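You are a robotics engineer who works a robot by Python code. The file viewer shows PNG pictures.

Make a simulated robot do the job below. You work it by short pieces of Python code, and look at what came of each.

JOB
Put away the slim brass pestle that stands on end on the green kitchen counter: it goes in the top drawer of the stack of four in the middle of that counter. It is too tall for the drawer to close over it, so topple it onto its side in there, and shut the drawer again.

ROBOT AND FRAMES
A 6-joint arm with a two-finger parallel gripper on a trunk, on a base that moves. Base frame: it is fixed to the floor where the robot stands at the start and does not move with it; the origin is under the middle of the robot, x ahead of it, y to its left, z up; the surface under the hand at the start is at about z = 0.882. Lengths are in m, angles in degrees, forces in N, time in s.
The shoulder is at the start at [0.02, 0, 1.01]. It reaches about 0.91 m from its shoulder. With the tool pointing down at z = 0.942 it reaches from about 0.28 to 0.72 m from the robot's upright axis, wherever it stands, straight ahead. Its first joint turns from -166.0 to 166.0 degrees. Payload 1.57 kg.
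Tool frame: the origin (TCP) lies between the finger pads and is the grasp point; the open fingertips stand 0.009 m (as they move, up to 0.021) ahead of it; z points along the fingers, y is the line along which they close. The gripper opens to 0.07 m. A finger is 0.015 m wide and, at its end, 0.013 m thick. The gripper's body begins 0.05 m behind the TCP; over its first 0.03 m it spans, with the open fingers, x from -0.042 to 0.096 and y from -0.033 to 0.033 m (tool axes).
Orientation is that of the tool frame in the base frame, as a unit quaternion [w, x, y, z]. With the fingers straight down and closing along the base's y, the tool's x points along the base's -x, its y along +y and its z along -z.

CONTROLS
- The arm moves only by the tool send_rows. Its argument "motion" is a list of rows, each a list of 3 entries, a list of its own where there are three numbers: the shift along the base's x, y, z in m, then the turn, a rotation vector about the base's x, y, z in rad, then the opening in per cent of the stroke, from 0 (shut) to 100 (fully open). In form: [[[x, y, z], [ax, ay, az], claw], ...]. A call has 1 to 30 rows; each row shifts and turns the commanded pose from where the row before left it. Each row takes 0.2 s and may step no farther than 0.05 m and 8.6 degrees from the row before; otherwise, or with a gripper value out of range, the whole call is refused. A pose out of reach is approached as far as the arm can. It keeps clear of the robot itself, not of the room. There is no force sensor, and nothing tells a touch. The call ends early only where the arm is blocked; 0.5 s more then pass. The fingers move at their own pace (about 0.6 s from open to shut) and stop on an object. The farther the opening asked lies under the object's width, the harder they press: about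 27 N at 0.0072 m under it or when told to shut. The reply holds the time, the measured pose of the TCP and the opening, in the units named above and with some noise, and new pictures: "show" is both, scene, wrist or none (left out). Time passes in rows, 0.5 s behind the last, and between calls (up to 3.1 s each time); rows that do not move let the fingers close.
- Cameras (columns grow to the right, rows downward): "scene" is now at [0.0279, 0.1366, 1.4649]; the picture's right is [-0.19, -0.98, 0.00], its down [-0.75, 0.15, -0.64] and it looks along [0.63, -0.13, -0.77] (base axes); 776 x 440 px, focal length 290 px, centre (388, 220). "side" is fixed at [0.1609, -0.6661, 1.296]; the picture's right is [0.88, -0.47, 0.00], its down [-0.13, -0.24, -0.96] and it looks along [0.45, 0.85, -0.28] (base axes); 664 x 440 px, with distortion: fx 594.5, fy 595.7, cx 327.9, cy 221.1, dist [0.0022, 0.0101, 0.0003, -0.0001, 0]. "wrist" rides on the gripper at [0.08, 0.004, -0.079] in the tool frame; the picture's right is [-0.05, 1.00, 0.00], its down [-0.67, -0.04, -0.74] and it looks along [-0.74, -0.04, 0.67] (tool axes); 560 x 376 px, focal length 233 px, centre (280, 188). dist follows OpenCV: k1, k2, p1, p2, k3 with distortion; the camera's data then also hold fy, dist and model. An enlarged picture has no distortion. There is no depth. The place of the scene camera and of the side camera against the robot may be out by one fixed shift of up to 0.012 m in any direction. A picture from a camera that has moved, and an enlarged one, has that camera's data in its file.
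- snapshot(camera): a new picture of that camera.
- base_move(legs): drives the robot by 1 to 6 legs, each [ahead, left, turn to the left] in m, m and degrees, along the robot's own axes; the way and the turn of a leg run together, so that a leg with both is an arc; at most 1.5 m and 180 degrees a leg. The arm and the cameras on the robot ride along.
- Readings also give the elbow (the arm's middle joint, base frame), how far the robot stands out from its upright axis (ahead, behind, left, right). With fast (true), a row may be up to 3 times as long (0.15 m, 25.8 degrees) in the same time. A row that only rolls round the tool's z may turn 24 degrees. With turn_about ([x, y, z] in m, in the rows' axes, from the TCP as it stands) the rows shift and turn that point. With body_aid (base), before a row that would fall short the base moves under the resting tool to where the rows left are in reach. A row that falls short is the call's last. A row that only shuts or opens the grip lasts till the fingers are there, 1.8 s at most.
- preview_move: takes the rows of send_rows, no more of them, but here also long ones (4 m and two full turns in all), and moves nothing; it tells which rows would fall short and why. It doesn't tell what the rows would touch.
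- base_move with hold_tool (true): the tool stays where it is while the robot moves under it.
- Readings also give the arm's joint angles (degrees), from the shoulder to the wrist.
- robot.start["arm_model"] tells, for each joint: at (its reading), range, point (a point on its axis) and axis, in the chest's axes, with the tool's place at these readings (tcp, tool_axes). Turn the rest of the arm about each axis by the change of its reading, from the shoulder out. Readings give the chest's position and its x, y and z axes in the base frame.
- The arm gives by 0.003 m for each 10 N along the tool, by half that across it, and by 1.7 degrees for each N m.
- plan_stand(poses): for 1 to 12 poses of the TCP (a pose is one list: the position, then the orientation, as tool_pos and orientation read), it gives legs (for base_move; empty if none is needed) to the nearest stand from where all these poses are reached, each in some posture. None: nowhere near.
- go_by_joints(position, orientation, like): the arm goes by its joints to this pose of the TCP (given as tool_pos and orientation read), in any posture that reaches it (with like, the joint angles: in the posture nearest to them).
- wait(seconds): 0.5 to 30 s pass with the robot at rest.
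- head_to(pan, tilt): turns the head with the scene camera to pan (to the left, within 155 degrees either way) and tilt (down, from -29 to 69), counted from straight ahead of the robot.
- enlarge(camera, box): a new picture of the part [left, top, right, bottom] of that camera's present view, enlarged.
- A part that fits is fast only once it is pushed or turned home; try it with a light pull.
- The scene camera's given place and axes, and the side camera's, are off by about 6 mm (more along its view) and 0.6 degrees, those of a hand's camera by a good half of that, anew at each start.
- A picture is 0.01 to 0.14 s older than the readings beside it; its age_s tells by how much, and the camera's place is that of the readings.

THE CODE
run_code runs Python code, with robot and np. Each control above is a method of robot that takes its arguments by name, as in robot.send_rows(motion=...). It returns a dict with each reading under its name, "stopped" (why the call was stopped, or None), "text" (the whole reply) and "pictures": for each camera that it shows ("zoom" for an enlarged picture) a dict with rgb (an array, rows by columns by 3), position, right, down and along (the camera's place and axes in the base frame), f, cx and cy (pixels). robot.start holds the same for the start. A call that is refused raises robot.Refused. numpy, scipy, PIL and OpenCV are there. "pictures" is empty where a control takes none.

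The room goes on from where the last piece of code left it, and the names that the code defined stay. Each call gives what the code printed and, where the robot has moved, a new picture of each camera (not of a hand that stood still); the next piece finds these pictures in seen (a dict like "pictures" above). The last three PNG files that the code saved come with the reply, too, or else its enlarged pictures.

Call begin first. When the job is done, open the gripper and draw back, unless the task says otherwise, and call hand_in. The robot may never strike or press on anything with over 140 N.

Request:
begin()

```text
The code runs in /workdir/runs/start0.
t: 0.0
tool_pos: [0.3336, -0.2244, 1.1733]
orientation: [0.0, 0.0, 1.0, 0.0]
finger_gap: 0.0695
joint angles: [35.7, -2.1, 0.0, 99.3, 0.0, 82.7, -35.7]
elbow: [0.0409, -0.0169, 1.3738]
robot x, y, heading: [-0.0008, -0.0014, 0.0]
stands out: [0.388, 0.358, 0.335, 0.329]
chest position: [0.0006, -0.0001, 1.0089]
chest axes: [[1.0, 0.0, -0.0007], [0.0, 1.0, -0.0001], [0.0007, 0.0001, 1.0]]
head pan, tilt: [-11.2, 49.9]
at 0 s; pictures: scene, wrist, side
```

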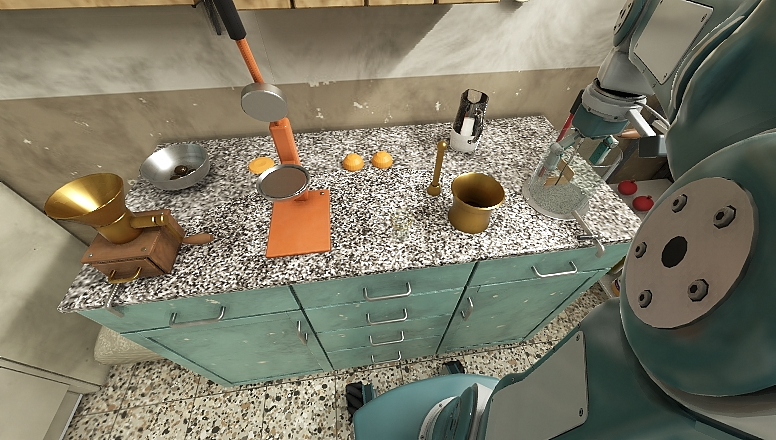

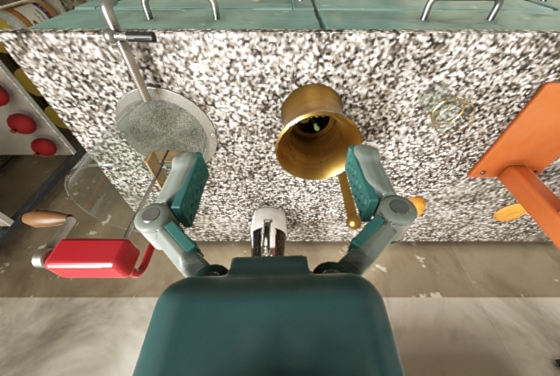

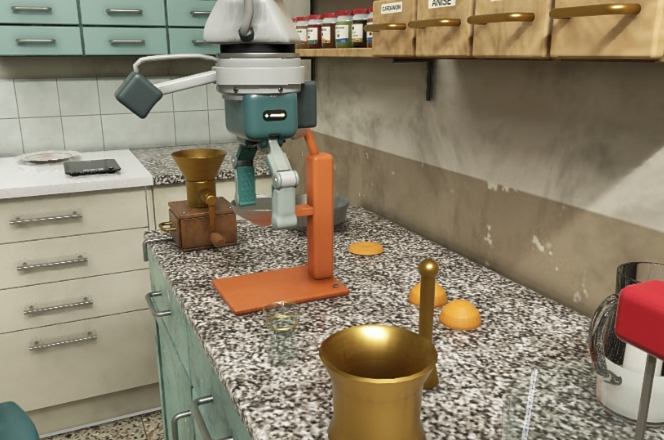

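```python
import json
print(robot.start.keys())
print(robot.start["arm_model"])
for k,v in robot.start["pictures"].items():
    print(k,{a:b for a,b in v.items() if a!='rgb'})
r1=robot.enlarge(camera="scene",box=[260,240,520,400])
r2=robot.enlarge(camera="scene",box=[360,110,540,250])
r3=robot.enlarge(camera="side",box=[240,230,500,440])
print(r1['text'])
print({a:b for a,b in r1['pictures']['zoom'].items() if a!='rgb'}, r1['pictures']['zoom']['rgb'].shape)
```

```text
dict_keys(['stopped', 'text', 't', 'tool_pos', 'orientation', 'finger_gap', 'joint angles', 'elbow', 'robot x, y, heading', 'stands out', 'chest position', 'chest axes', 'head pan, tilt', 'pictures', 'arm_model'])
{'at': [35.69, -2.05, 0.0, 99.34, -0.02, 82.67, -35.68], 'range': [[-164.0, 164.0], [-84.0, 118.0], [0.0, 0.0], [2.0, 147.0], [-164.0, 164.0], [-115.0, 115.0], [-172.0, 172.0]], 'point': [[0.0194, -0.0001, -0.1664], [0.0193, -0.0001, 0.0011], [0.0161, 0.0022, 0.1097], [0.0394, -0.0147, 0.3644], [0.1356, -0.0838, 0.3877], [0.3316, -0.2246, 0.3569], [0.3317, -0.2246, 0.2869]], 'axis': [[0.0007, 0.0001, -1.0], [0.5834, 0.8122, 0.0005], [0.0, 0.0, 0.0], [0.5834, 0.8122, 0.0005], [0.8057, -0.5786, -0.1264], [0.5833, 0.8122, 0.0001], [0.001, -0.0006, -1.0]], 'slides': [False, False, False, False, False, False, False], 'tcp': [0.3318, -0.2247, 0.1658], 'tool_axes': [[-1.0, 0.0001, -0.001], [0.0001, 1.0, -0.0006], [0.001, -0.0006, -1.0]]}
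scene {'position': array([0.0279, 0.1366, 1.4649]), 'right': array([-1.945e-01, -9.809e-01,  2.000e-04]), 'down': array([-0.7508,  0.1488, -0.6436]), 'along': array([ 0.6313, -0.1254, -0.7654]), 'f': 290.4, 'cx': 388.0, 'cy': 220.0, 'age_s': 0.118}
wrist {'position': array([ 0.2516, -0.2188,  1.2523]), 'right': array([0.0518, 0.9987, 0.    ]), 'down': array([ 0.6672, -0.0346,  0.7441]), 'along': array([ 0.7431, -0.0386, -0.668 ]), 'f': 233.3, 'cx': 280.0, 'cy': 188.0, 'age_s': 0.125}
side {'position': array([ 0.1609, -0.6661,  1.296 ]), 'right': array([ 0.8843, -0.467 ,  0.    ]), 'down': array([-0.1291, -0.2444, -0.9611]), 'along': array([ 0.4488,  0.8498, -0.2763]), 'f': 594.5, 'cx': 327.9, 'cy': 221.1, 'fy': 595.7, 'dist': array([ 0.0022,  0.0101,  0.0003, -0.0001,  0.    ]), 'model': 'radial', 'age_s': 0.113}
2.75 times; it has an f, cx and cy of its own
{'position': array([0.0279, 0.1366, 1.4649]), 'right': array([-1.945e-01, -9.809e-01,  2.000e-04]), 'down': array([-0.7508,  0.1488, -0.6436]), 'along': array([ 0.6313, -0.1254, -0.7654]), 'f': 798.5, 'cx': 382.5, 'cy': -55.0, 'age_s': 0.118} (440, 776, 3)
at 0 s; pictures: 002_zoom.png, 003_zoom.png, 004_zoom.png
```

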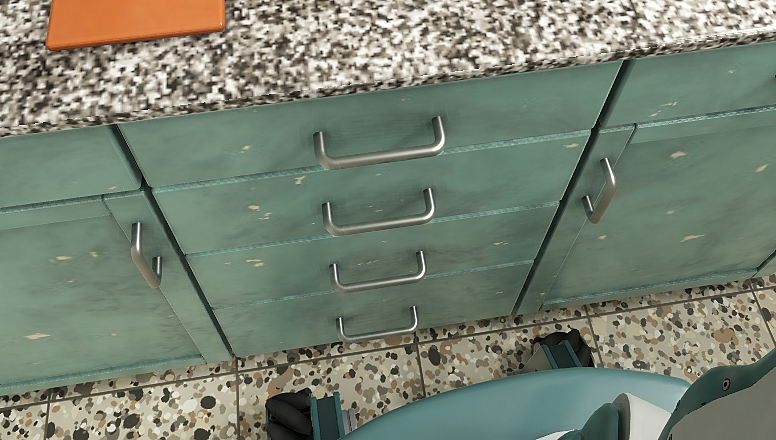

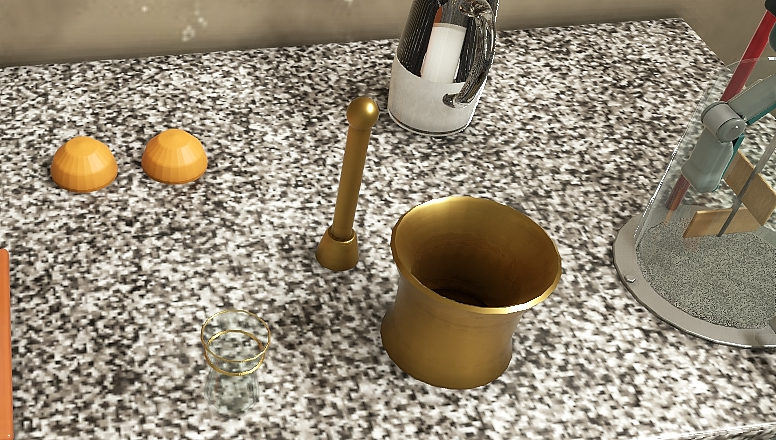

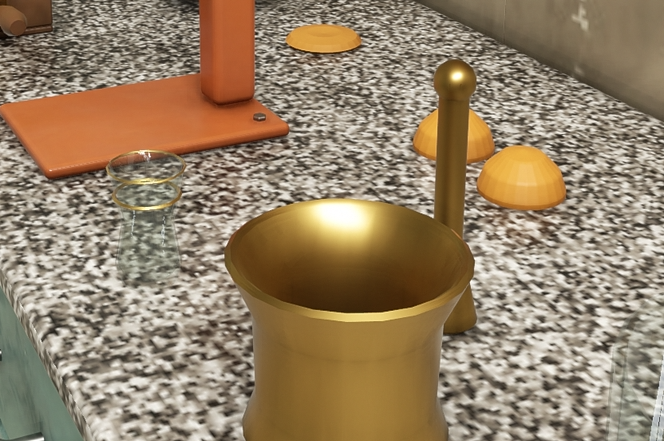

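```python
from scipy.spatial.transform import Rotation as R
from PIL import Image, ImageDraw
import cv2
def ray(c,u,v):
    fy=c.get('fy',c['f'])
    d=np.array(c['along'])+np.array(c['right'])*(u-c['cx'])/c['f']+np.array(c['down'])*(v-c['cy'])/fy
    return np.array(c['position']),d/np.linalg.norm(d)
def hit(c,u,v,z=0.882,ax=2):
    p,d=ray(c,u,v); return p+d*(z-p[ax])/d[ax]
def tri(*obs):
    A=np.zeros((3,3));b=np.zeros(3)
    rs=[ray(*o) for o in obs]
    for p,d in rs:
        M=np.eye(3)-np.outer(d,d);A+=M;b+=M@p
    x=np.linalg.solve(A,b)
    return x,[round(float(np.linalg.norm(np.cross(x-p,d))),4) for p,d in rs]
def proj(c,x):
    q=np.array(x)-c['position'];z=q@c['along']
    return np.array([c['cx']+c['f']*(q@c['right'])/z,c['cy']+c.get('fy',c['f'])*(q@c['down'])/z])
np.set_printoptions(precision=4,suppress=True)
S=robot.start['pictures']
z1,z2,z3=[r['pictures']['zoom'] for r in (r1,r2,r3)]
print('pestle top',tri((z2,363,111),(z3,455,79),(S['wrist'],354,224)))
print('pestle base',hit(z2,337,257),hit(z3,457,325))
print('mortar rim',tri((z2,476,253),(z3,349,258),(S['wrist'],318,146)))
print('glass rim',tri((z2,236,335),(z3,146,165)))
print('glass base',hit(z2,232,392),hit(z3,148,275))
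for u,v in [(0,135),(400,85),(776,40)]: print('edge',hit(z1,u,v))
for u,v in [(20,32),(280,28),(550,30)]: print('edge w',hit(S['wrist'],u,v))
r4=robot.enlarge(camera="wrist",box=[360,0,560,134])
r5=robot.enlarge(camera="side",box=[100,260,300,440])
```

```text
pestle top (array([ 0.5934, -0.1115,  1.0351]), [0.0005, 0.0022, 0.0018])
pestle base [ 0.5866 -0.1077  0.882 ] [ 0.5932 -0.1277  0.882 ]
mortar rim (array([ 0.4784, -0.1738,  0.9752]), [0.0017, 0.0052, 0.0068])
glass rim (array([0.4515, 0.0205, 0.958 ]), [0.0012, 0.0012])
glass base [0.4551 0.02   0.882 ] [0.4504 0.0167 0.882 ]
edge [0.3742 0.3776 0.882 ]
edge [0.3567 0.0564 0.882 ]
edge [ 0.3368 -0.2727  0.882 ]
edge w [ 0.3276 -0.5773  0.882 ]
edge w [ 0.3413 -0.2235  0.882 ]
edge w [0.3626 0.1416 0.882 ]
at 0 s; pictures: 005_zoom.png, 006_zoom.png
```

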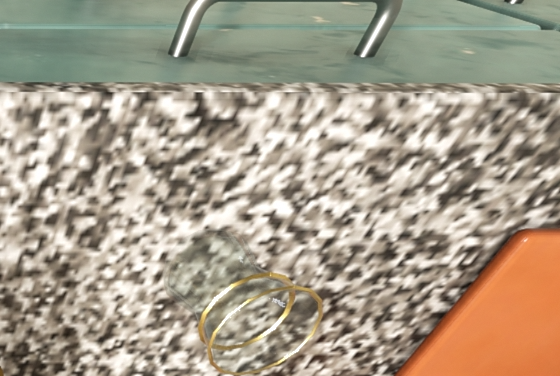

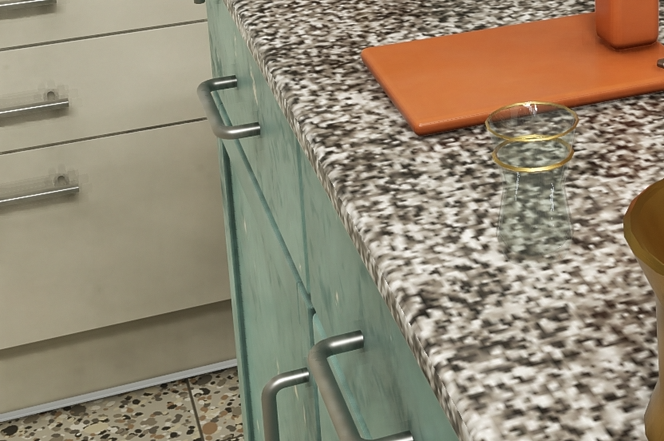

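```python
z4,z5=[r['pictures']['zoom'] for r in (r4,r5)]
print('left post',tri((z1,319,134),(z4,367,52),(z5,360,340)))
print('right post',tri((z1,438,119),(z4,179,52),(z5,410,438)))
print('left post',tri((z1,319,134),(z4,367,52)))
print('right post',tri((z1,438,119),(z4,179,52)))
print('floor wheels',hit(z1,290,410,0.08),hit(z1,560,345,0.08))
print('base front',hit(z1,500,378,0.3),hit(z1,500,378,0.2))
for pan,tilt in [(90,60),(150,55),(-150,55)]:
    r=robot.head_to(pan=pan,tilt=tilt)
    Image.fromarray(r['pictures']['scene']['rgb']).save(f'look_{pan}.png')
    globals()[f'look_{abs(pan)}_{int(pan>0)}']=r['pictures']['scene']
r=robot.head_to(pan=0,tilt=55)
print(r['text'])
```

```text
left post (array([0.3748, 0.1273, 0.7823]), [0.0018, 0.0043, 0.0028])
right post (array([0.3684, 0.0151, 0.7843]), [0.0009, 0.0042, 0.0034])
left post (array([0.3722, 0.1268, 0.7855]), [0.0028, 0.0028])
right post (array([0.366 , 0.0151, 0.7858]), [0.0024, 0.0024])
floor wheels [0.291  0.2276 0.08  ] [ 0.2978 -0.2058  0.08  ]
base front [ 0.2323 -0.061   0.3   ] [ 0.2499 -0.078   0.2   ]
t: 11.1
tool_pos: [0.3334, -0.2241, 1.173]
orientation: [-0.001, 0.0, 1.0, -0.001]
finger_gap: 0.0695
joint angles: [35.7, -2.1, 0.0, 99.4, 0.0, 82.6, -35.6]
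elbow: [0.0393, -0.0131, 1.372]
robot x, y, heading: [-0.0008, -0.0014, 0.0]
stands out: [0.388, 0.358, 0.335, 0.329]
chest position: [0.0006, -0.0001, 1.0089]
chest axes: [[1.0, 0.0, -0.0007], [0.0, 1.0, -0.0001], [0.0007, 0.0001, 1.0]]
head pan, tilt: [0.1, 55.1]
at 11 s; pictures: scene, wrist, side, look_90.png, look_150.png, look_-150.png
```

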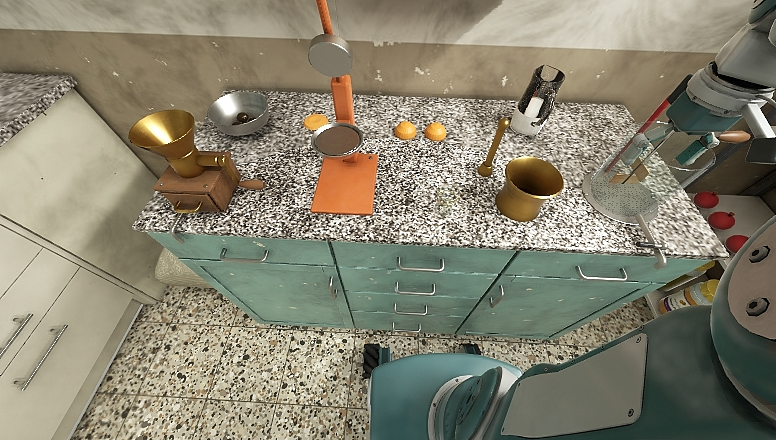

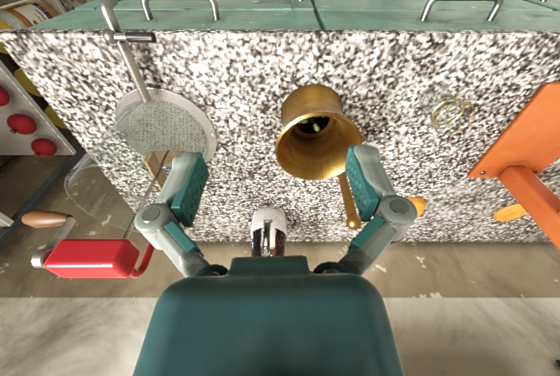

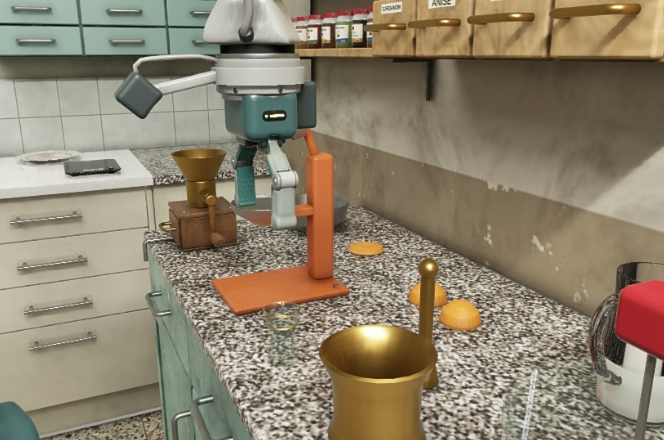

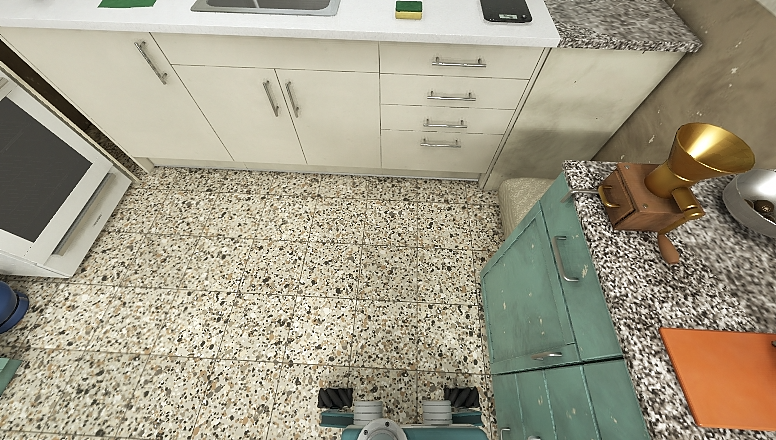

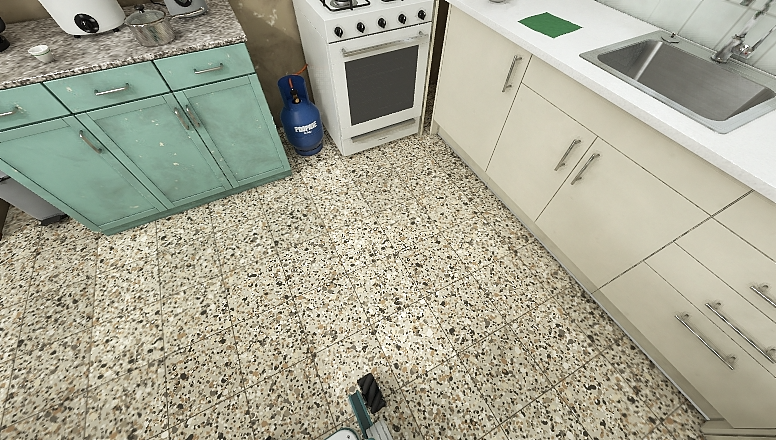

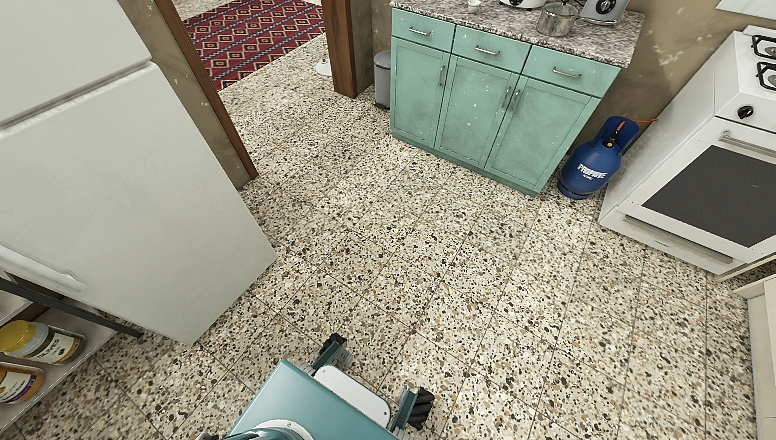

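```python
c=look_150_0
print('fridge',hit(c,277,257,0.03),hit(c,191,346,0.03),'back cabinet',hit(c,540,197,0),hit(c,392,137,0))
sc=seen['scene']
print({a:b for a,b in sc.items() if a!='rgb'})
e=[hit(sc,u,v) for u,v in [(133,228),(330,238),(520,248),(728,257)]]
print(np.array(e))
# plane of the drawer fronts
th=np.radians(-3.1)
N=np.array([np.cos(th),np.sin(th),0]); L=np.array([-np.sin(th),np.cos(th),0])
P0=np.array([0.371,0.071,0.785])
def hitp(c,u,v,P=P0,n=N):
    p,d=ray(c,u,v); return p+d*((P-p)@n)/(d@n)
for nm,(u,v) in dict(tl=(116,125),tr=(622,62),bl=(150,187),br=(592,129),b2l=(186,254),b2r=(559,202)).items(): print(nm,hitp(z1,u,v))
print('bar',hit(z1,335,163,0.785),hit(z1,430,151,0.785))
def Rm(q): return R.from_quat([q[1],q[2],q[3],q[0]])
def Q(r): 
    q=r.as_quat(); return [float(q[3]),float(q[0]),float(q[1]),float(q[2])]
def frame(z,y):
    z=np.array(z,float);z/=np.linalg.norm(z);y=np.array(y,float);y-=z*(y@z);y/=np.linalg.norm(y)
    return R.from_matrix(np.c_[np.cross(y,z),y,z])
for sgn in (1,-1):
    for tilt in (0,20):
        t=np.radians(tilt)
        Rg=frame(N*np.cos(t)-np.array([0,0,np.sin(t)]),[0,0,sgn])
        ps=[list(map(float,np.array([0.335,0.073,0.785])-N*d))+Q(Rg) for d in (0,0.1,0.2,0.3,0.35)]
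        print(sgn,tilt,robot.plan_stand(poses=ps)['text'])
```

```text
fridge [-0.473  -0.7918  0.03  ] [ 0.072  -0.8172  0.03  ] back cabinet [-1.6645  0.3636  0.    ] [-1.6993 -0.7602  0.    ]
{'position': array([0.0233, 0.154 , 1.4572]), 'right': array([ 0.0012, -1.    ,  0.0001]), 'down': array([-0.8203, -0.0011, -0.572 ]), 'along': array([ 0.572 ,  0.0006, -0.8203]), 'f': 290.4, 'cx': 388.0, 'cy': 220.0, 'age_s': 0.121}
[[ 0.4005  0.7585  0.882 ]
 [ 0.3734  0.2886  0.882 ]
 [ 0.3475 -0.1443  0.882 ]
 [ 0.3253 -0.5998  0.882 ]]
tl [0.3832 0.2954 0.8511]
tr [ 0.3591 -0.148   0.8498]
bl [0.3831 0.295  0.7238]
br [ 0.3592 -0.1469  0.7217]
b2l [0.3831 0.2953 0.5375]
b2r [ 0.3593 -0.1448  0.5352]
bar [0.3442 0.1175 0.785 ] [0.3389 0.0305 0.785 ]
1 0 legs: [[0.0, -0.15, 0.0]]
1 20 legs: [[0.0, -0.15, 0.0]]
-1 0 legs: [[0.0, -0.225, 0.0]]
-1 20 legs: [[0.0, -0.225, 0.0]]
at 11 s; pictures: scene, wrist, side
```

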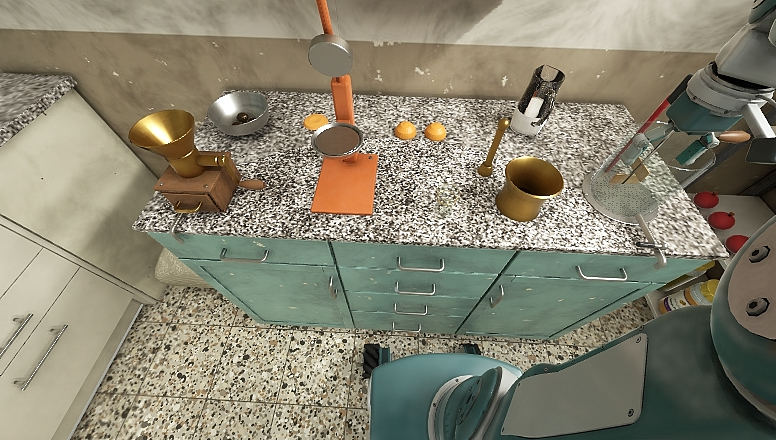

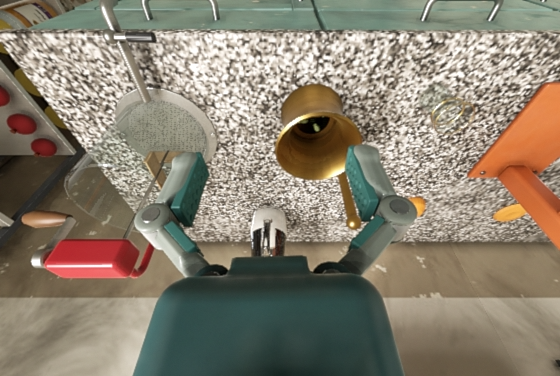

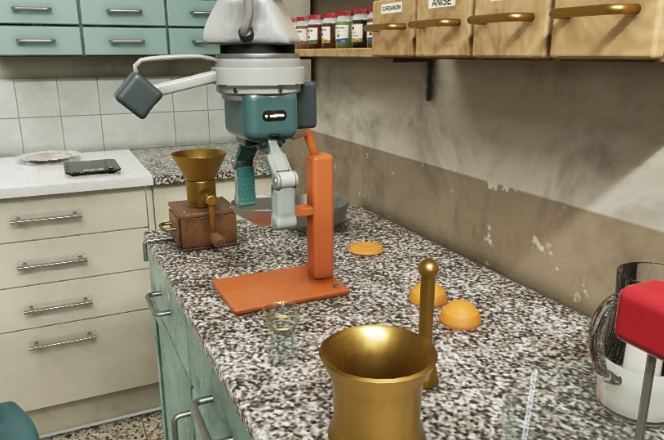

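```python
r=robot.base_move(legs=[[-0.2,0,0],[-0.2,0.08,-3.1]])
print(r['text'])
r=robot.head_to(pan=-8,tilt=42)
AM=robot.start['arm_model']
def fk(q):
    T=np.eye(4);pts=[]
    for i in range(7):
        a=np.array(AM['axis'][i]);p=np.array(AM['point'][i])
        pts.append((T@np.r_[p,1])[:3])
        if np.linalg.norm(a)<0.5: continue
        Rr=R.from_rotvec(a/np.linalg.norm(a)*np.radians(q[i]-AM['at'][i])).as_matrix()
        M=np.eye(4);M[:3,:3]=Rr;M[:3,3]=p-Rr@p
        T=T@M
    return (T@np.r_[AM['tcp'],1])[:3],T[:3,:3]@np.array(AM['tool_axes']).T,pts
from scipy.optimize import least_squares
def ik(pos,rot,st,q0):
    C=np.array(st['chest axes']).T;c=np.array(st['chest position'])
    p=C.T@(np.array(pos)-c);Rt=C.T@rot.as_matrix()
    idx=[0,1,3,4,5,6];rg=np.array(AM['range'])[idx]
    def f(x):
        q=np.zeros(7);q[idx]=x;pp,RR,_=fk(q)
        return np.r_[pp-p,0.2*R.from_matrix(RR@Rt.T).as_rotvec()]
    s=least_squares(f,np.clip(np.array(q0,float)[idx],rg[:,0]+.1,rg[:,1]-.1),bounds=(rg[:,0],rg[:,1]))
    q=np.zeros(7);q[idx]=s.x
    return q.round(1),round(float(np.linalg.norm(s.fun)),4)
st=r
for sgn in (1,-1):
    for tilt in (0,15,30):
        t=np.radians(tilt)
        Rg=frame(N*np.cos(t)-np.array([0,0,np.sin(t)]),[0,0,sgn])
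        print(sgn,tilt)
        for d in (0,0.15,0.3):
            print('   ',d,*ik(np.array([0.338,0.073,0.785])-N*d,Rg,st,[0,40,0,90,0,-30,90*sgn]),*ik(np.array([0.338,0.073,0.785])-N*d,Rg,st,[0,40,0,90,0,-30,-90*sgn]))
```

```text
t: 14.2
tool_pos: [-0.0883, -0.1599, 1.1727]
orientation: [-0.001, 0.03, 1.0, 0.001]
finger_gap: 0.0695
joint angles: [35.7, -2.1, 0.0, 99.4, 0.0, 82.6, -35.6]
elbow: [-0.3667, 0.0702, 1.3737]
robot x, y, heading: [-0.4019, 0.0911, -3.4]
stands out: [0.388, 0.375, 0.319, 0.325]
chest position: [-0.4055, 0.086, 1.0082]
chest axes: [[0.9981, -0.0613, -0.0007], [0.0613, 0.9981, 0.0018], [0.0006, -0.0018, 1.0]]
head pan, tilt: [0.1, 55.1]
1 0
    0 [ -3.2  70.2   0.   86.1   3.1 -66.3  88.8] 0.0 [ -3.2  70.2   0.   86.1   3.1 -66.3  88.8] 0.0
    0.15 [ -4.3  62.7   0.  116.4   3.9 -89.1  89.9] 0.0 [ -4.3  62.7   0.  116.4   3.9 -89.1  89.9] 0.0
    0.3 [  -6.9   65.2    0.   138.8    7.1 -113.9   92.9] 0.0 [  -6.9   65.2    0.   138.8    7.1 -113.9   92.9] 0.0
1 15
    0 [ -3.2  63.9   0.   89.    3.6 -47.9  88.3] 0.0 [ -3.2  63.9   0.   89.    3.6 -47.9  88.3] 0.0
    0.15 [ -4.3  54.9   0.  119.7   4.  -69.7  89.6] 0.0 [ -4.3  54.9   0.  119.7   4.  -69.7  89.6] 0.0
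    0.3 [ -6.7  55.2   0.  143.6   6.1 -93.7  92. ] 0.0 [ -6.7  55.2   0.  143.6   6.1 -93.7  92. ] 0.0
1 30
    0 [ -3.1  59.7   0.   87.4   5.1 -27.1  86.8] 0.0 [ -3.1  59.7   0.   87.4   5.1 -27.1  86.8] 0.0
    0.15 [ -4.1  48.4   0.  119.5   4.3 -47.9  89. ] 0.0 [ -4.1  48.4   0.  119.5   4.3 -47.9  89. ] 0.0
    0.3 [ -6.2  44.9   0.  144.9   5.4 -69.8  91.1] 0.0 [ -6.2  44.9   0.  144.9   5.4 -69.8  91.1] 0.0
-1 0
    0 [ -3.2  70.2   0.   86.    3.1 -66.3 -91.2] 0.0 [  2.2  70.    0.   85.2 164.   64.9  96.8] 0.0432
    0.15 [ -4.4  62.7   0.  116.4   3.9 -89.1 -90.1] 0.0 [  3.7  62.8   0.  115.9 164.   88.6  90.4] 0.044
    0.3 [  -6.9   65.3    0.   138.8    7.1 -113.9  -87.1] 0.0 [  4.7  65.8   0.  138.6 164.  114.3  83.4] 0.0367
-1 15
    0 [ -3.2  63.9   0.   89.    3.6 -47.9 -91.7] 0.0 [  1.2  63.6   0.   87.9 164.   45.7 100.7] 0.0362
    0.15 [ -4.3  54.9   0.  119.7   4.  -69.7 -90.4] 0.0 [  3.2  54.6   0.  119.1 164.   68.4  94.9] 0.0421
    0.3 [ -6.7  55.2   0.  143.6   6.1 -93.7 -88. ] 0.0 [  5.4  55.7   0.  143.3 164.   93.9  87.4] 0.0397
-1 30
    0 [ -3.1  59.7   0.   87.4   5.1 -27.1 -93.2] 0.0 [ -0.3  59.6   0.   86.2 164.   24.7 104.5] 0.0245
    0.15 [ -4.1  48.4   0.  119.5   4.3 -47.9 -91. ] 0.0 [  1.7  47.9   0.  118.6 164.   45.5 100.1] 0.0354
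    0.3 [ -6.2  44.9   0.  144.9   5.4 -69.8 -88.9] 0.0 [  4.7  44.6   0.  144.5 164.   68.7  93.2] 0.0396
at 15 s; pictures: scene, wrist, side
```

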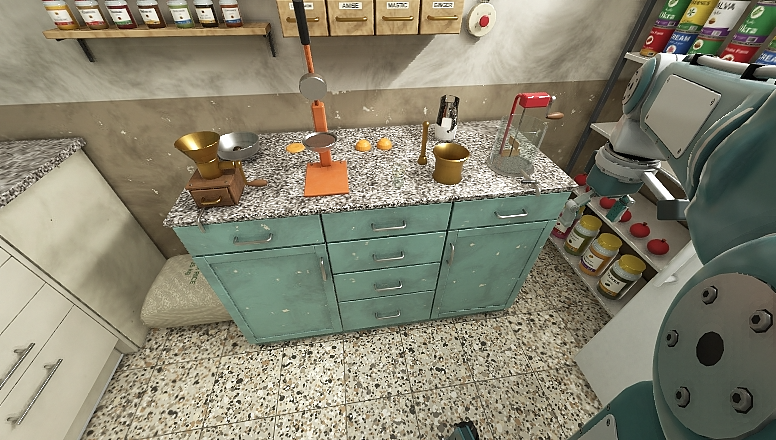

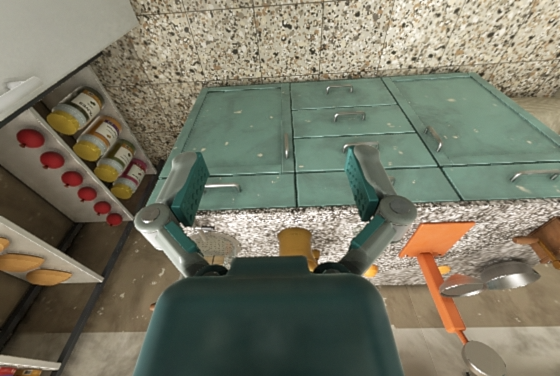

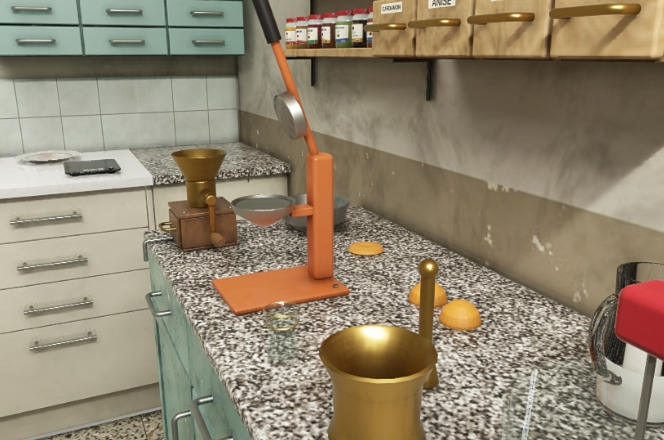

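```python
last=r
grip=100
def pose(st=None):
    st=st or last
    return np.array(st['tool_pos']),Rm(st['orientation'])
def rows_to(p0,r0,p1,r1,g,step=0.03,dang=6):
    dp=np.array(p1)-p0; rv=(r1*r0.inv()).as_rotvec()
    n=int(max(1,np.ceil(np.linalg.norm(dp)/step),np.ceil(np.degrees(np.linalg.norm(rv))/dang)))
    return [[list(map(float,dp/n)),list(map(float,rv/n)),float(g)] for _ in range(n)]
def send(rows,show=None,**k):
    global last
    for i in range(0,len(rows),30):
        kw=dict(k)
        if show and i+30>=len(rows): kw['show']=show
        last=robot.send_rows(motion=rows[i:i+30],**kw)
        if last['stopped']:
            print('STOPPED',last['stopped']);break
    return last
def rep():
    print('t',last['t'],'pos',last['tool_pos'],'q',last['orientation'],'gap',last['finger_gap'],'j',last['joint angles'],'stop',last['stopped'])
def move(p=None,rot=None,g=None,step=0.03,dang=6,show=None,prev=False):
    global grip
    p0,r0=pose()
    if g is not None and not prev: grip=g
    rows=rows_to(p0,r0,p0 if p is None else p,r0 if rot is None else rot,grip,step,dang)
    if prev:
        print(robot.preview_move(motion=rows[:30])['text']);return
    send(rows,show);rep()
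def shift(d,g=None,step=0.03,show=None):
    global grip
    if g is not None: grip=g
    I=R.identity()
    send(rows_to(np.zeros(3),I,np.array(d,float),I,grip,step),show);rep()
def setgrip(g):
    global grip
    grip=g
    send([[[0,0,0],[0,0,0],float(g)]]);rep()
UP=np.array([0,0,1.])
t=np.radians(12)
Zh=N*np.cos(t)-UP*np.sin(t)
Rh=frame(Zh,[0,0,-1])
H=np.array([0.338,0.073,0.785])
pre=H-Zh*0.12
p0,r0=pose()
# check the joints on the way
q=last['joint angles']
mid=np.array([0.12,0.03,0.90])
for s in np.linspace(0,1,8):
    rr=R.from_rotvec((Rh*r0.inv()).as_rotvec()*s)*r0
    q,e=ik(p0+(mid-p0)*s,rr,last,q);print(q,e)
move(mid,Rh,prev=True)
```

```text
[ 35.5  -1.9   0.   99.4  -0.2  82.5 -35.6] 0.0
[ 28.7  -6.3   0.  110.9  -2.7  63.5 -38.6] 0.0
[ 22.1  -8.5   0.  121.5  -7.2  43.5 -39.6] 0.0
[ 16.   -7.7   0.  130.8 -19.1  22.5 -33.8] 0.0
[  11.    -2.7    0.   138.1 -106.2    8.5   46.3] 0.0
[   7.1    6.9    0.   142.1 -164.    28.1   95.9] 0.0015
[   0.7   19.7    0.   141.6 -164.    49.9   90.7] 0.0206
[  -4.4   33.6    0.   137.4 -164.    68.6   85.1] 0.0412
would fall short: row 14, 15, 16, 17, 18, 19 (row 14: joint 4 at its end (1 is at the shoulder); short by 0.006 m and 2.0 degrees; another posture of the arm reaches the last pose; with body_aid the robot looks for a place from which the rows are in reach)
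at 15 s; pictures: scene, wrist, side
```

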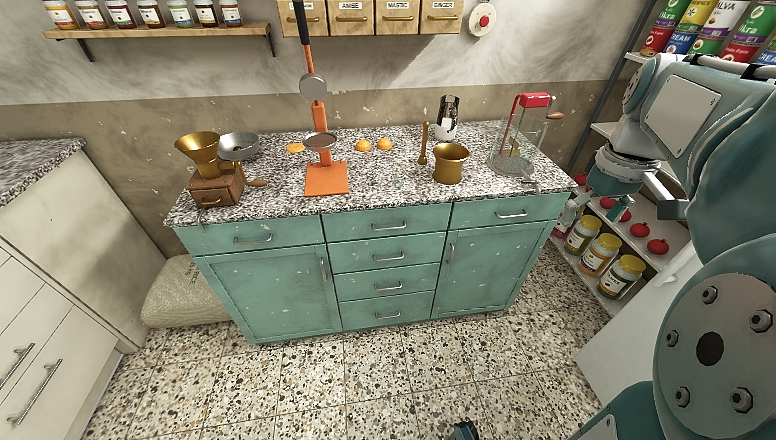

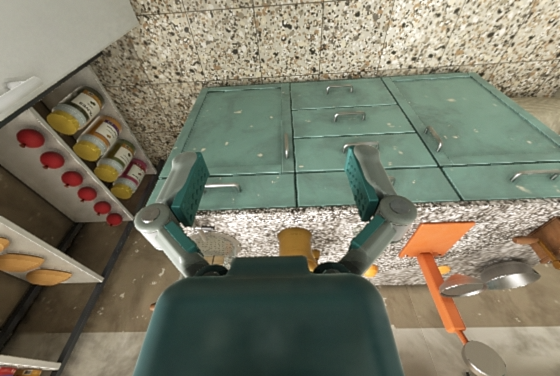

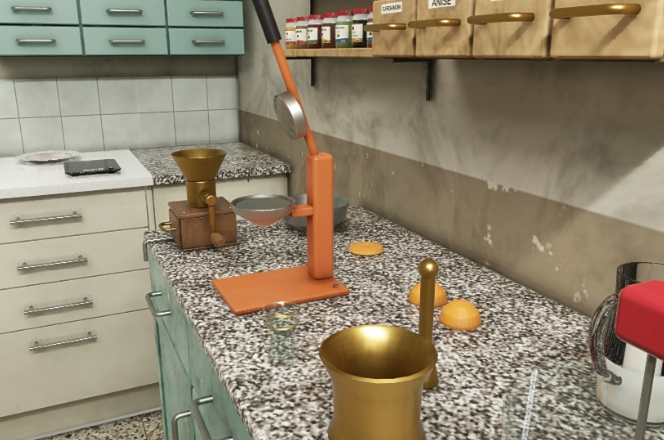

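```python
mid=np.array([0.10,0.085,0.86])
qm,e=ik(mid,Rh,last,[0,45,0,125,0,-70,-90]);print(qm,e)
def world(q,st=None):
    st=st or last
    C=np.array(st['chest axes']).T;c=np.array(st['chest position'])
    p,RR,pts=fk(q);return C@p+c,C@RR,[C@x+c for x in pts]
q0=np.array(last['joint angles'])
path=np.array([world(q0+(qm-q0)*s)[0] for s in np.linspace(0,1,8)]);print(path)
if e<0.001 and path[:,0].max()<0.22:
    last=robot.go_by_joints(position=list(map(float,mid)),orientation=Q(Rh),like=list(map(float,qm)));rep()
    move(pre,Rh)
```

```text
[ -5.3  41.1   0.  139.8   4.9 -78.9 -89.9] 0.0
[[-0.0875 -0.1572  1.1746]
 [-0.0077 -0.1604  1.0992]
 [ 0.0595 -0.1426  1.0302]
 [ 0.109  -0.1085  0.9704]
 [ 0.1379 -0.0637  0.9221]
 [ 0.1454 -0.0134  0.887 ]
 [ 0.1321  0.0374  0.8661]
 [ 0.1002  0.085   0.8599]]
t 20.2 pos [0.1008, 0.0864, 0.8598] q [0.431, -0.536, 0.565, -0.456] gap 0.0695 j [-5.3, 40.8, 0.0, 139.9, 4.9, -78.4, -90.0] stop None
t 22.3 pos [0.2204, 0.0783, 0.8118] q [0.433, -0.535, 0.563, -0.458] gap 0.0695 j [-3.7, 53.2, 0.0, 115.9, 3.5, -67.4, -90.8] stop None
at 22 s; pictures: scene, wrist, side
```

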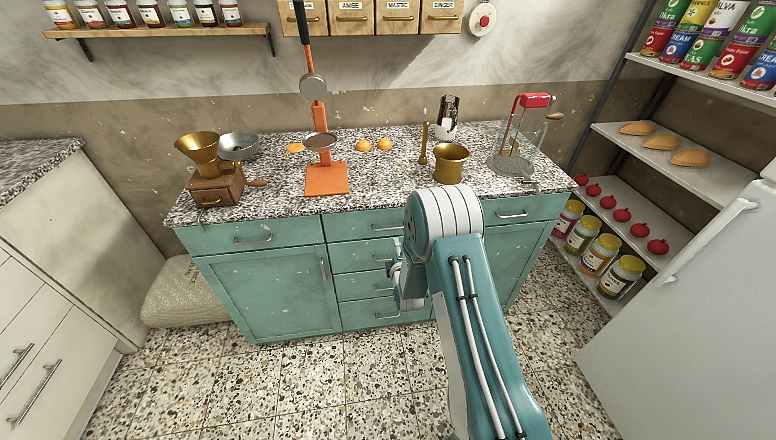

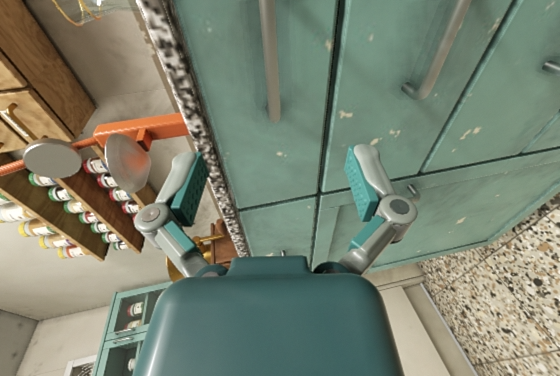

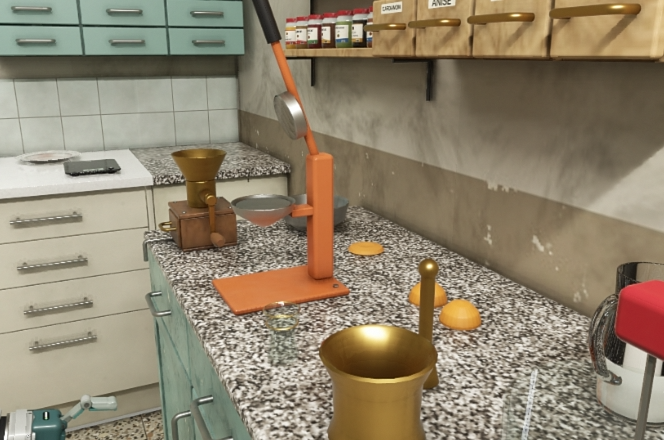

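```python
def mark(c,pts,name,scale=2,lines=()):
    im=Image.fromarray(c['rgb']).resize((c['rgb'].shape[1]*scale,c['rgb'].shape[0]*scale),Image.LANCZOS);d=ImageDraw.Draw(im)
    for x in pts:
        u,v=proj(c,x)*scale;d.ellipse([u-3,v-3,u+3,v+3],outline=(255,0,0))
    for a,b in lines:
        d.line(list(proj(c,a)*scale)+list(proj(c,b)*scale),fill=(255,0,255))
    im.save(name)
pts=[H+L*s for s in np.linspace(-0.05,0.05,5)]+[P0+L*0.056,P0-L*0.056]
move(np.array([0.26,0.075,0.85]),Rh)
wa=robot.snapshot(camera='wrist')['pictures']['wrist']
move(np.array([0.26,0.075,0.745]),Rh)
wb=robot.snapshot(camera='wrist')['pictures']['wrist']
move(H-Zh*0.07,Rh)
wc=robot.snapshot(camera='wrist')['pictures']['wrist']
mark(wa,pts,'wa.png');mark(wb,pts,'wb.png');mark(wc,pts,'wc.png')
```

```text
t 23.2 pos [0.2609, 0.0751, 0.8488] q [0.435, -0.532, 0.565, -0.456] gap 0.0695 j [-3.3, 49.9, 0.0, 110.4, 3.2, -58.5, -90.8] stop None
t 24.4 pos [0.2586, 0.0758, 0.7439] q [0.432, -0.535, 0.563, -0.459] gap 0.0695 j [-3.5, 65.1, 0.0, 102.9, 3.4, -66.2, -91.0] stop None
t 25.2 pos [0.2699, 0.076, 0.8002] q [0.433, -0.535, 0.564, -0.456] gap 0.0695 j [-3.3, 57.5, 0.0, 105.4, 3.2, -61.0, -90.8] stop None
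at 25 s; pictures: scene, wrist, side, wa.png, wb.png, wc.png
```

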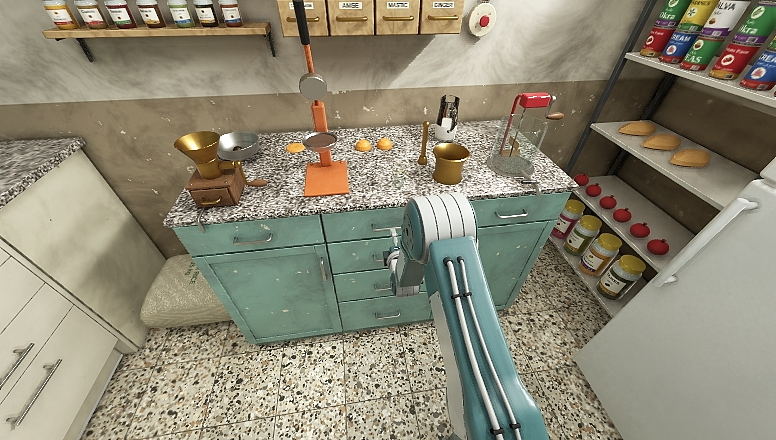

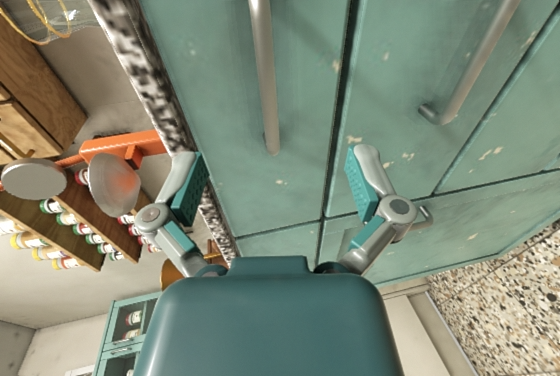

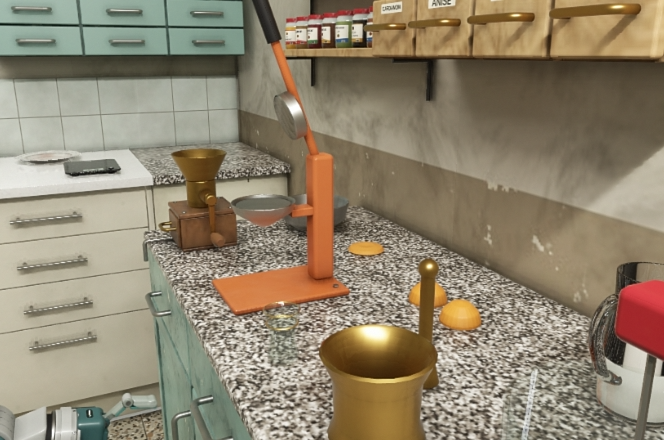

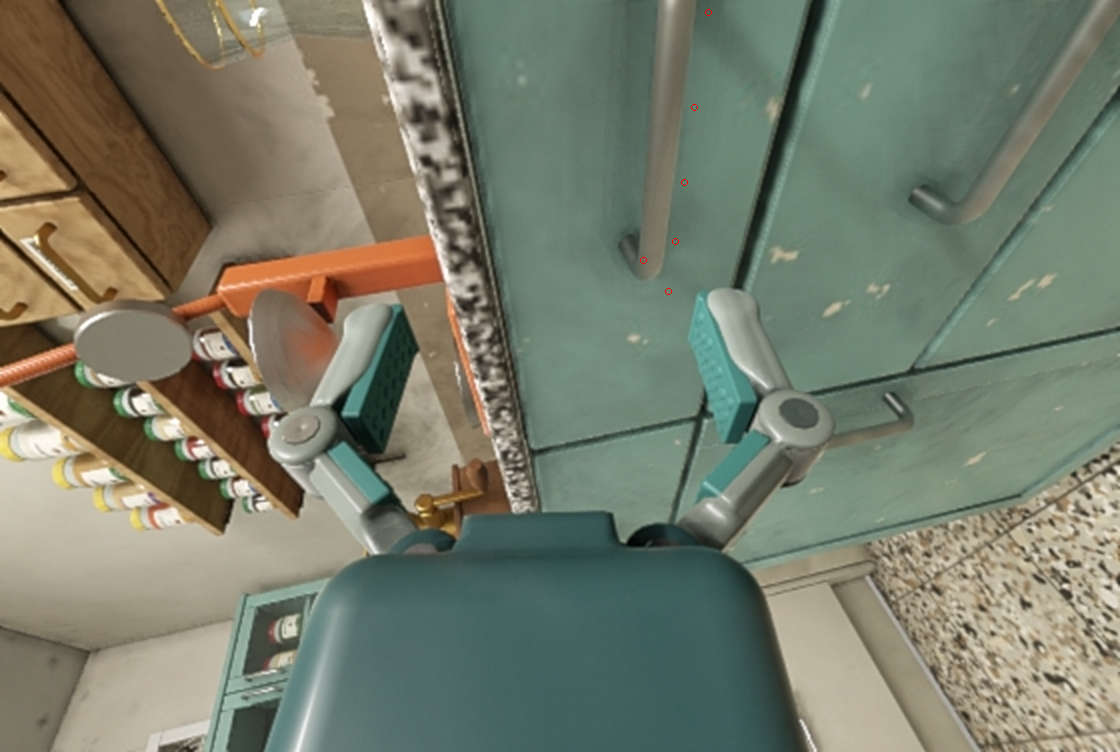

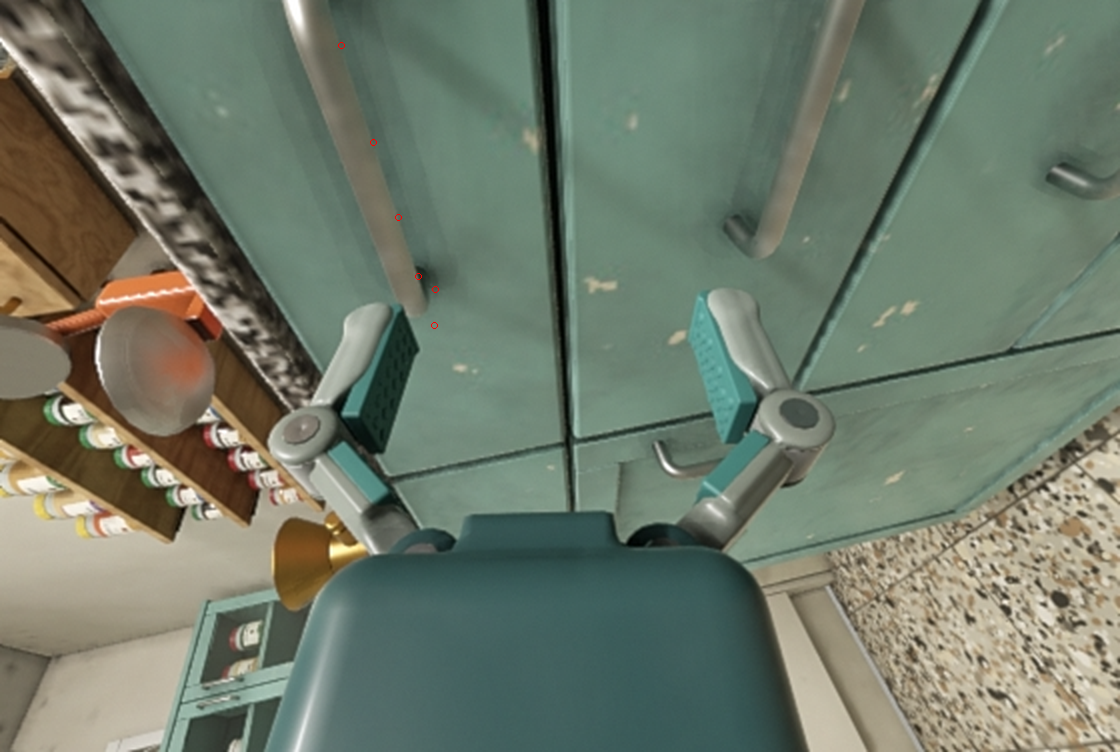

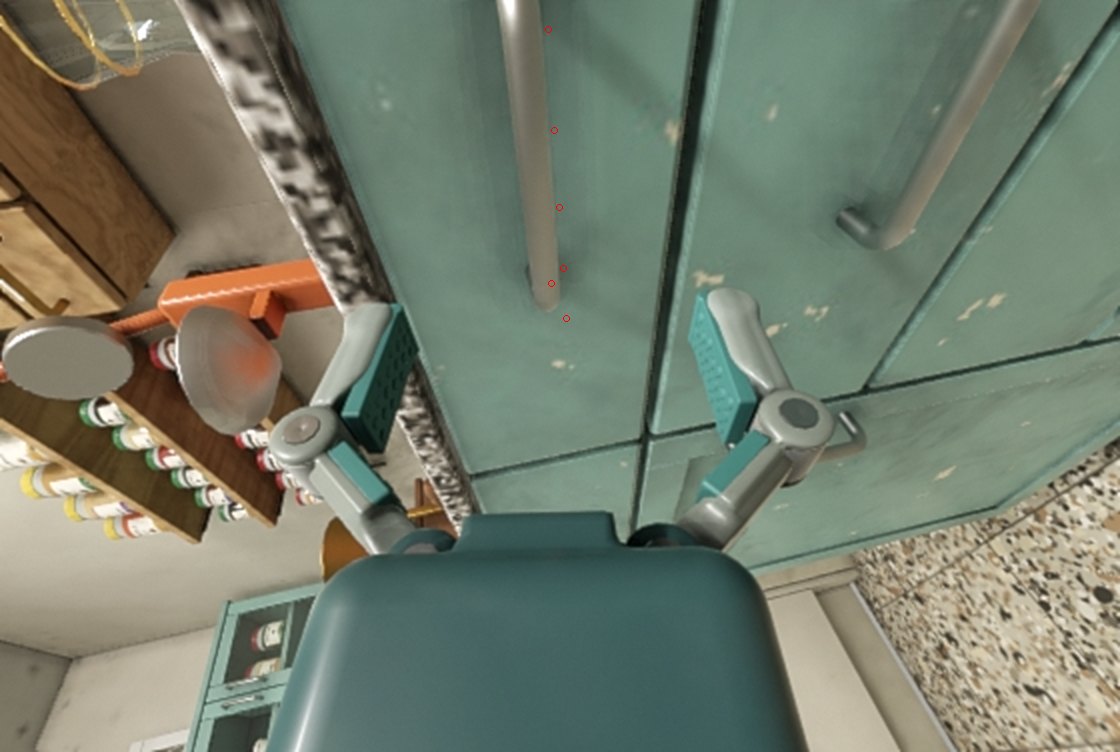

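```python
obs=[(wa,675,20),(wa,655,220),(wb,317,40),(wb,398,260),(wc,521,20),(wc,542,250)]
def fitline(obs,x0):
    def f(x):
        P=np.array([x[0],0.073,x[1]]);out=[]
        for c,u,v in obs:
            p,d=ray(c,u/2,v/2);n=np.cross(d,L);n/=np.linalg.norm(n);out.append((P-p)@n)
        return out
    s=least_squares(f,x0);return s.x,s.fun
print(fitline(obs,[0.338,0.785]))
print('spot1',tri((wa,784/2,255/2),(wb,600/2,285/2),(wc,708/2,279/2)))
print('spot2',tri((wa,634/2,338/2),(wb,461/2,368/2),(wc,560/2,364/2)))
print('spot3',tri((wa,774/2,106/2),(wb,531/2,140/2),(wc,673/2,130/2)))
print('corner',tri((wa,703/2,413/2),(wb,568/2,441/2),(wc,645/2,436/2)))
print('post',tri((wa,628/2,246/2),(wb,418/2,275/2),(wc,538/2,272/2)))
```

```text
(array([0.345 , 0.7917]), array([-0.0003, -0.0001, -0.0005,  0.0001,  0.0006,  0.0002]))
spot1 (array([0.3777, 0.1424, 0.7021]), [0.0013, 0.0002, 0.0011])
spot2 (array([0.3807, 0.1853, 0.7843]), [0.0016, 0.0004, 0.0012])
spot3 (array([0.3733, 0.0647, 0.7318]), [0.0016, 0.0006, 0.0011])
corner (array([0.3843, 0.2779, 0.7248]), [0.002, 0.0014, 0.0009])
post (array([0.3782, 0.1206, 0.7913]), [0.001, 0.0006, 0.0015])
at 25 s; pictures: none, as the robot has not moved
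```

```python
H=np.array([0.345,0.073,0.7917])-L*0.008
move(H-Zh*0.05,Rh,g=65)
move(H-Zh*0.002,Rh,step=0.015)
wd=robot.snapshot(camera='wrist')['pictures']['wrist']
mark(wd,[H+L*s for s in np.linspace(-0.05,0.05,5)],'wd.png')
setgrip(0)
```

```text
t 25.9 pos [0.2963, 0.0682, 0.8022] q [0.433, -0.535, 0.565, -0.456] gap 0.0455 j [-2.5, 58.8, 0.0, 100.2, 2.4, -57.0, -90.7] stop None
t 27.0 pos [0.3428, 0.0642, 0.7931] q [0.433, -0.535, 0.564, -0.456] gap 0.0455 j [-2.3, 63.9, 0.0, 88.8, 2.3, -50.7, -90.9] stop None
t 27.8 pos [0.3405, 0.064, 0.7903] q [0.432, -0.535, 0.565, -0.456] gap 0.01 j [-2.3, 63.9, 0.0, 89.1, 2.3, -50.8, -91.0] stop None
at 28 s; pictures: scene, wrist, side, wd.png
```

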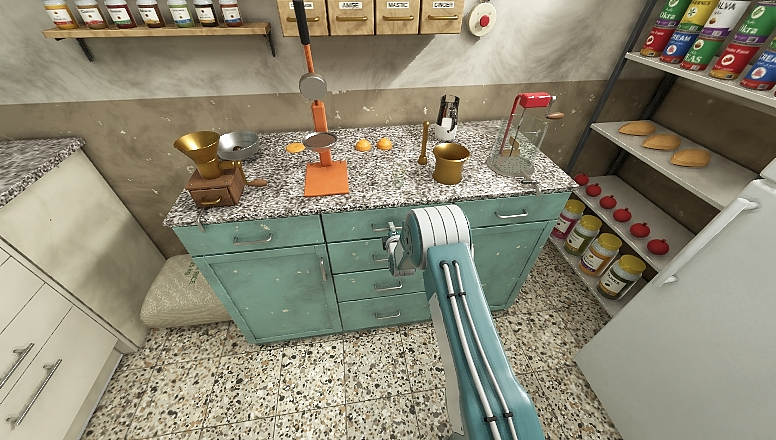

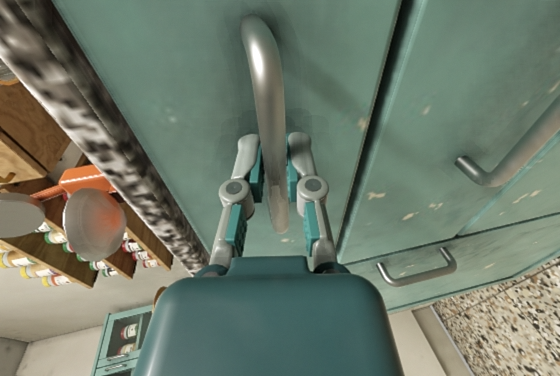

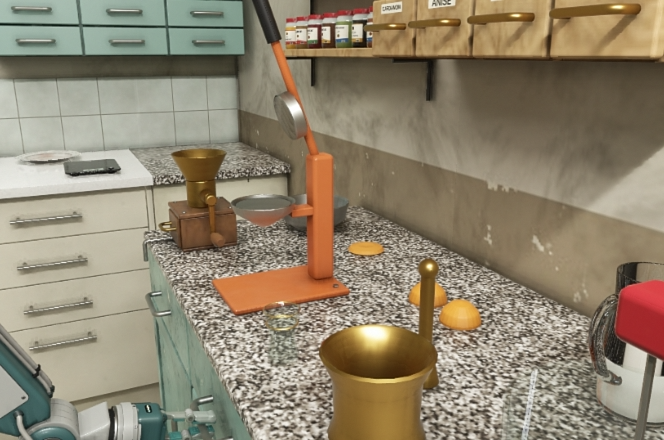

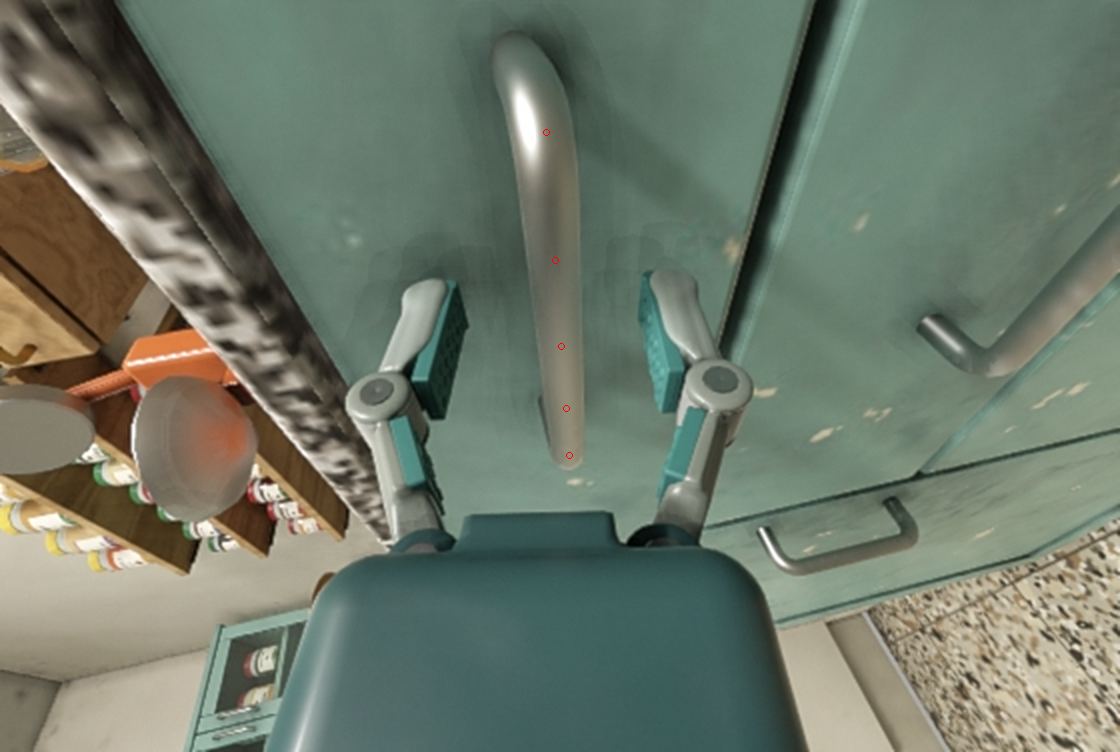

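```python
pH0=np.array(last['tool_pos'])
shift(-N*0.06,step=0.008)
```

```text
t 29.7 pos [0.2825, 0.068, 0.7912] q [0.432, -0.535, 0.565, -0.456] gap 0.01 j [-2.5, 59.4, 0.0, 102.2, 2.3, -59.6, -90.7] stop None
at 30 s; pictures: scene, wrist, side
```

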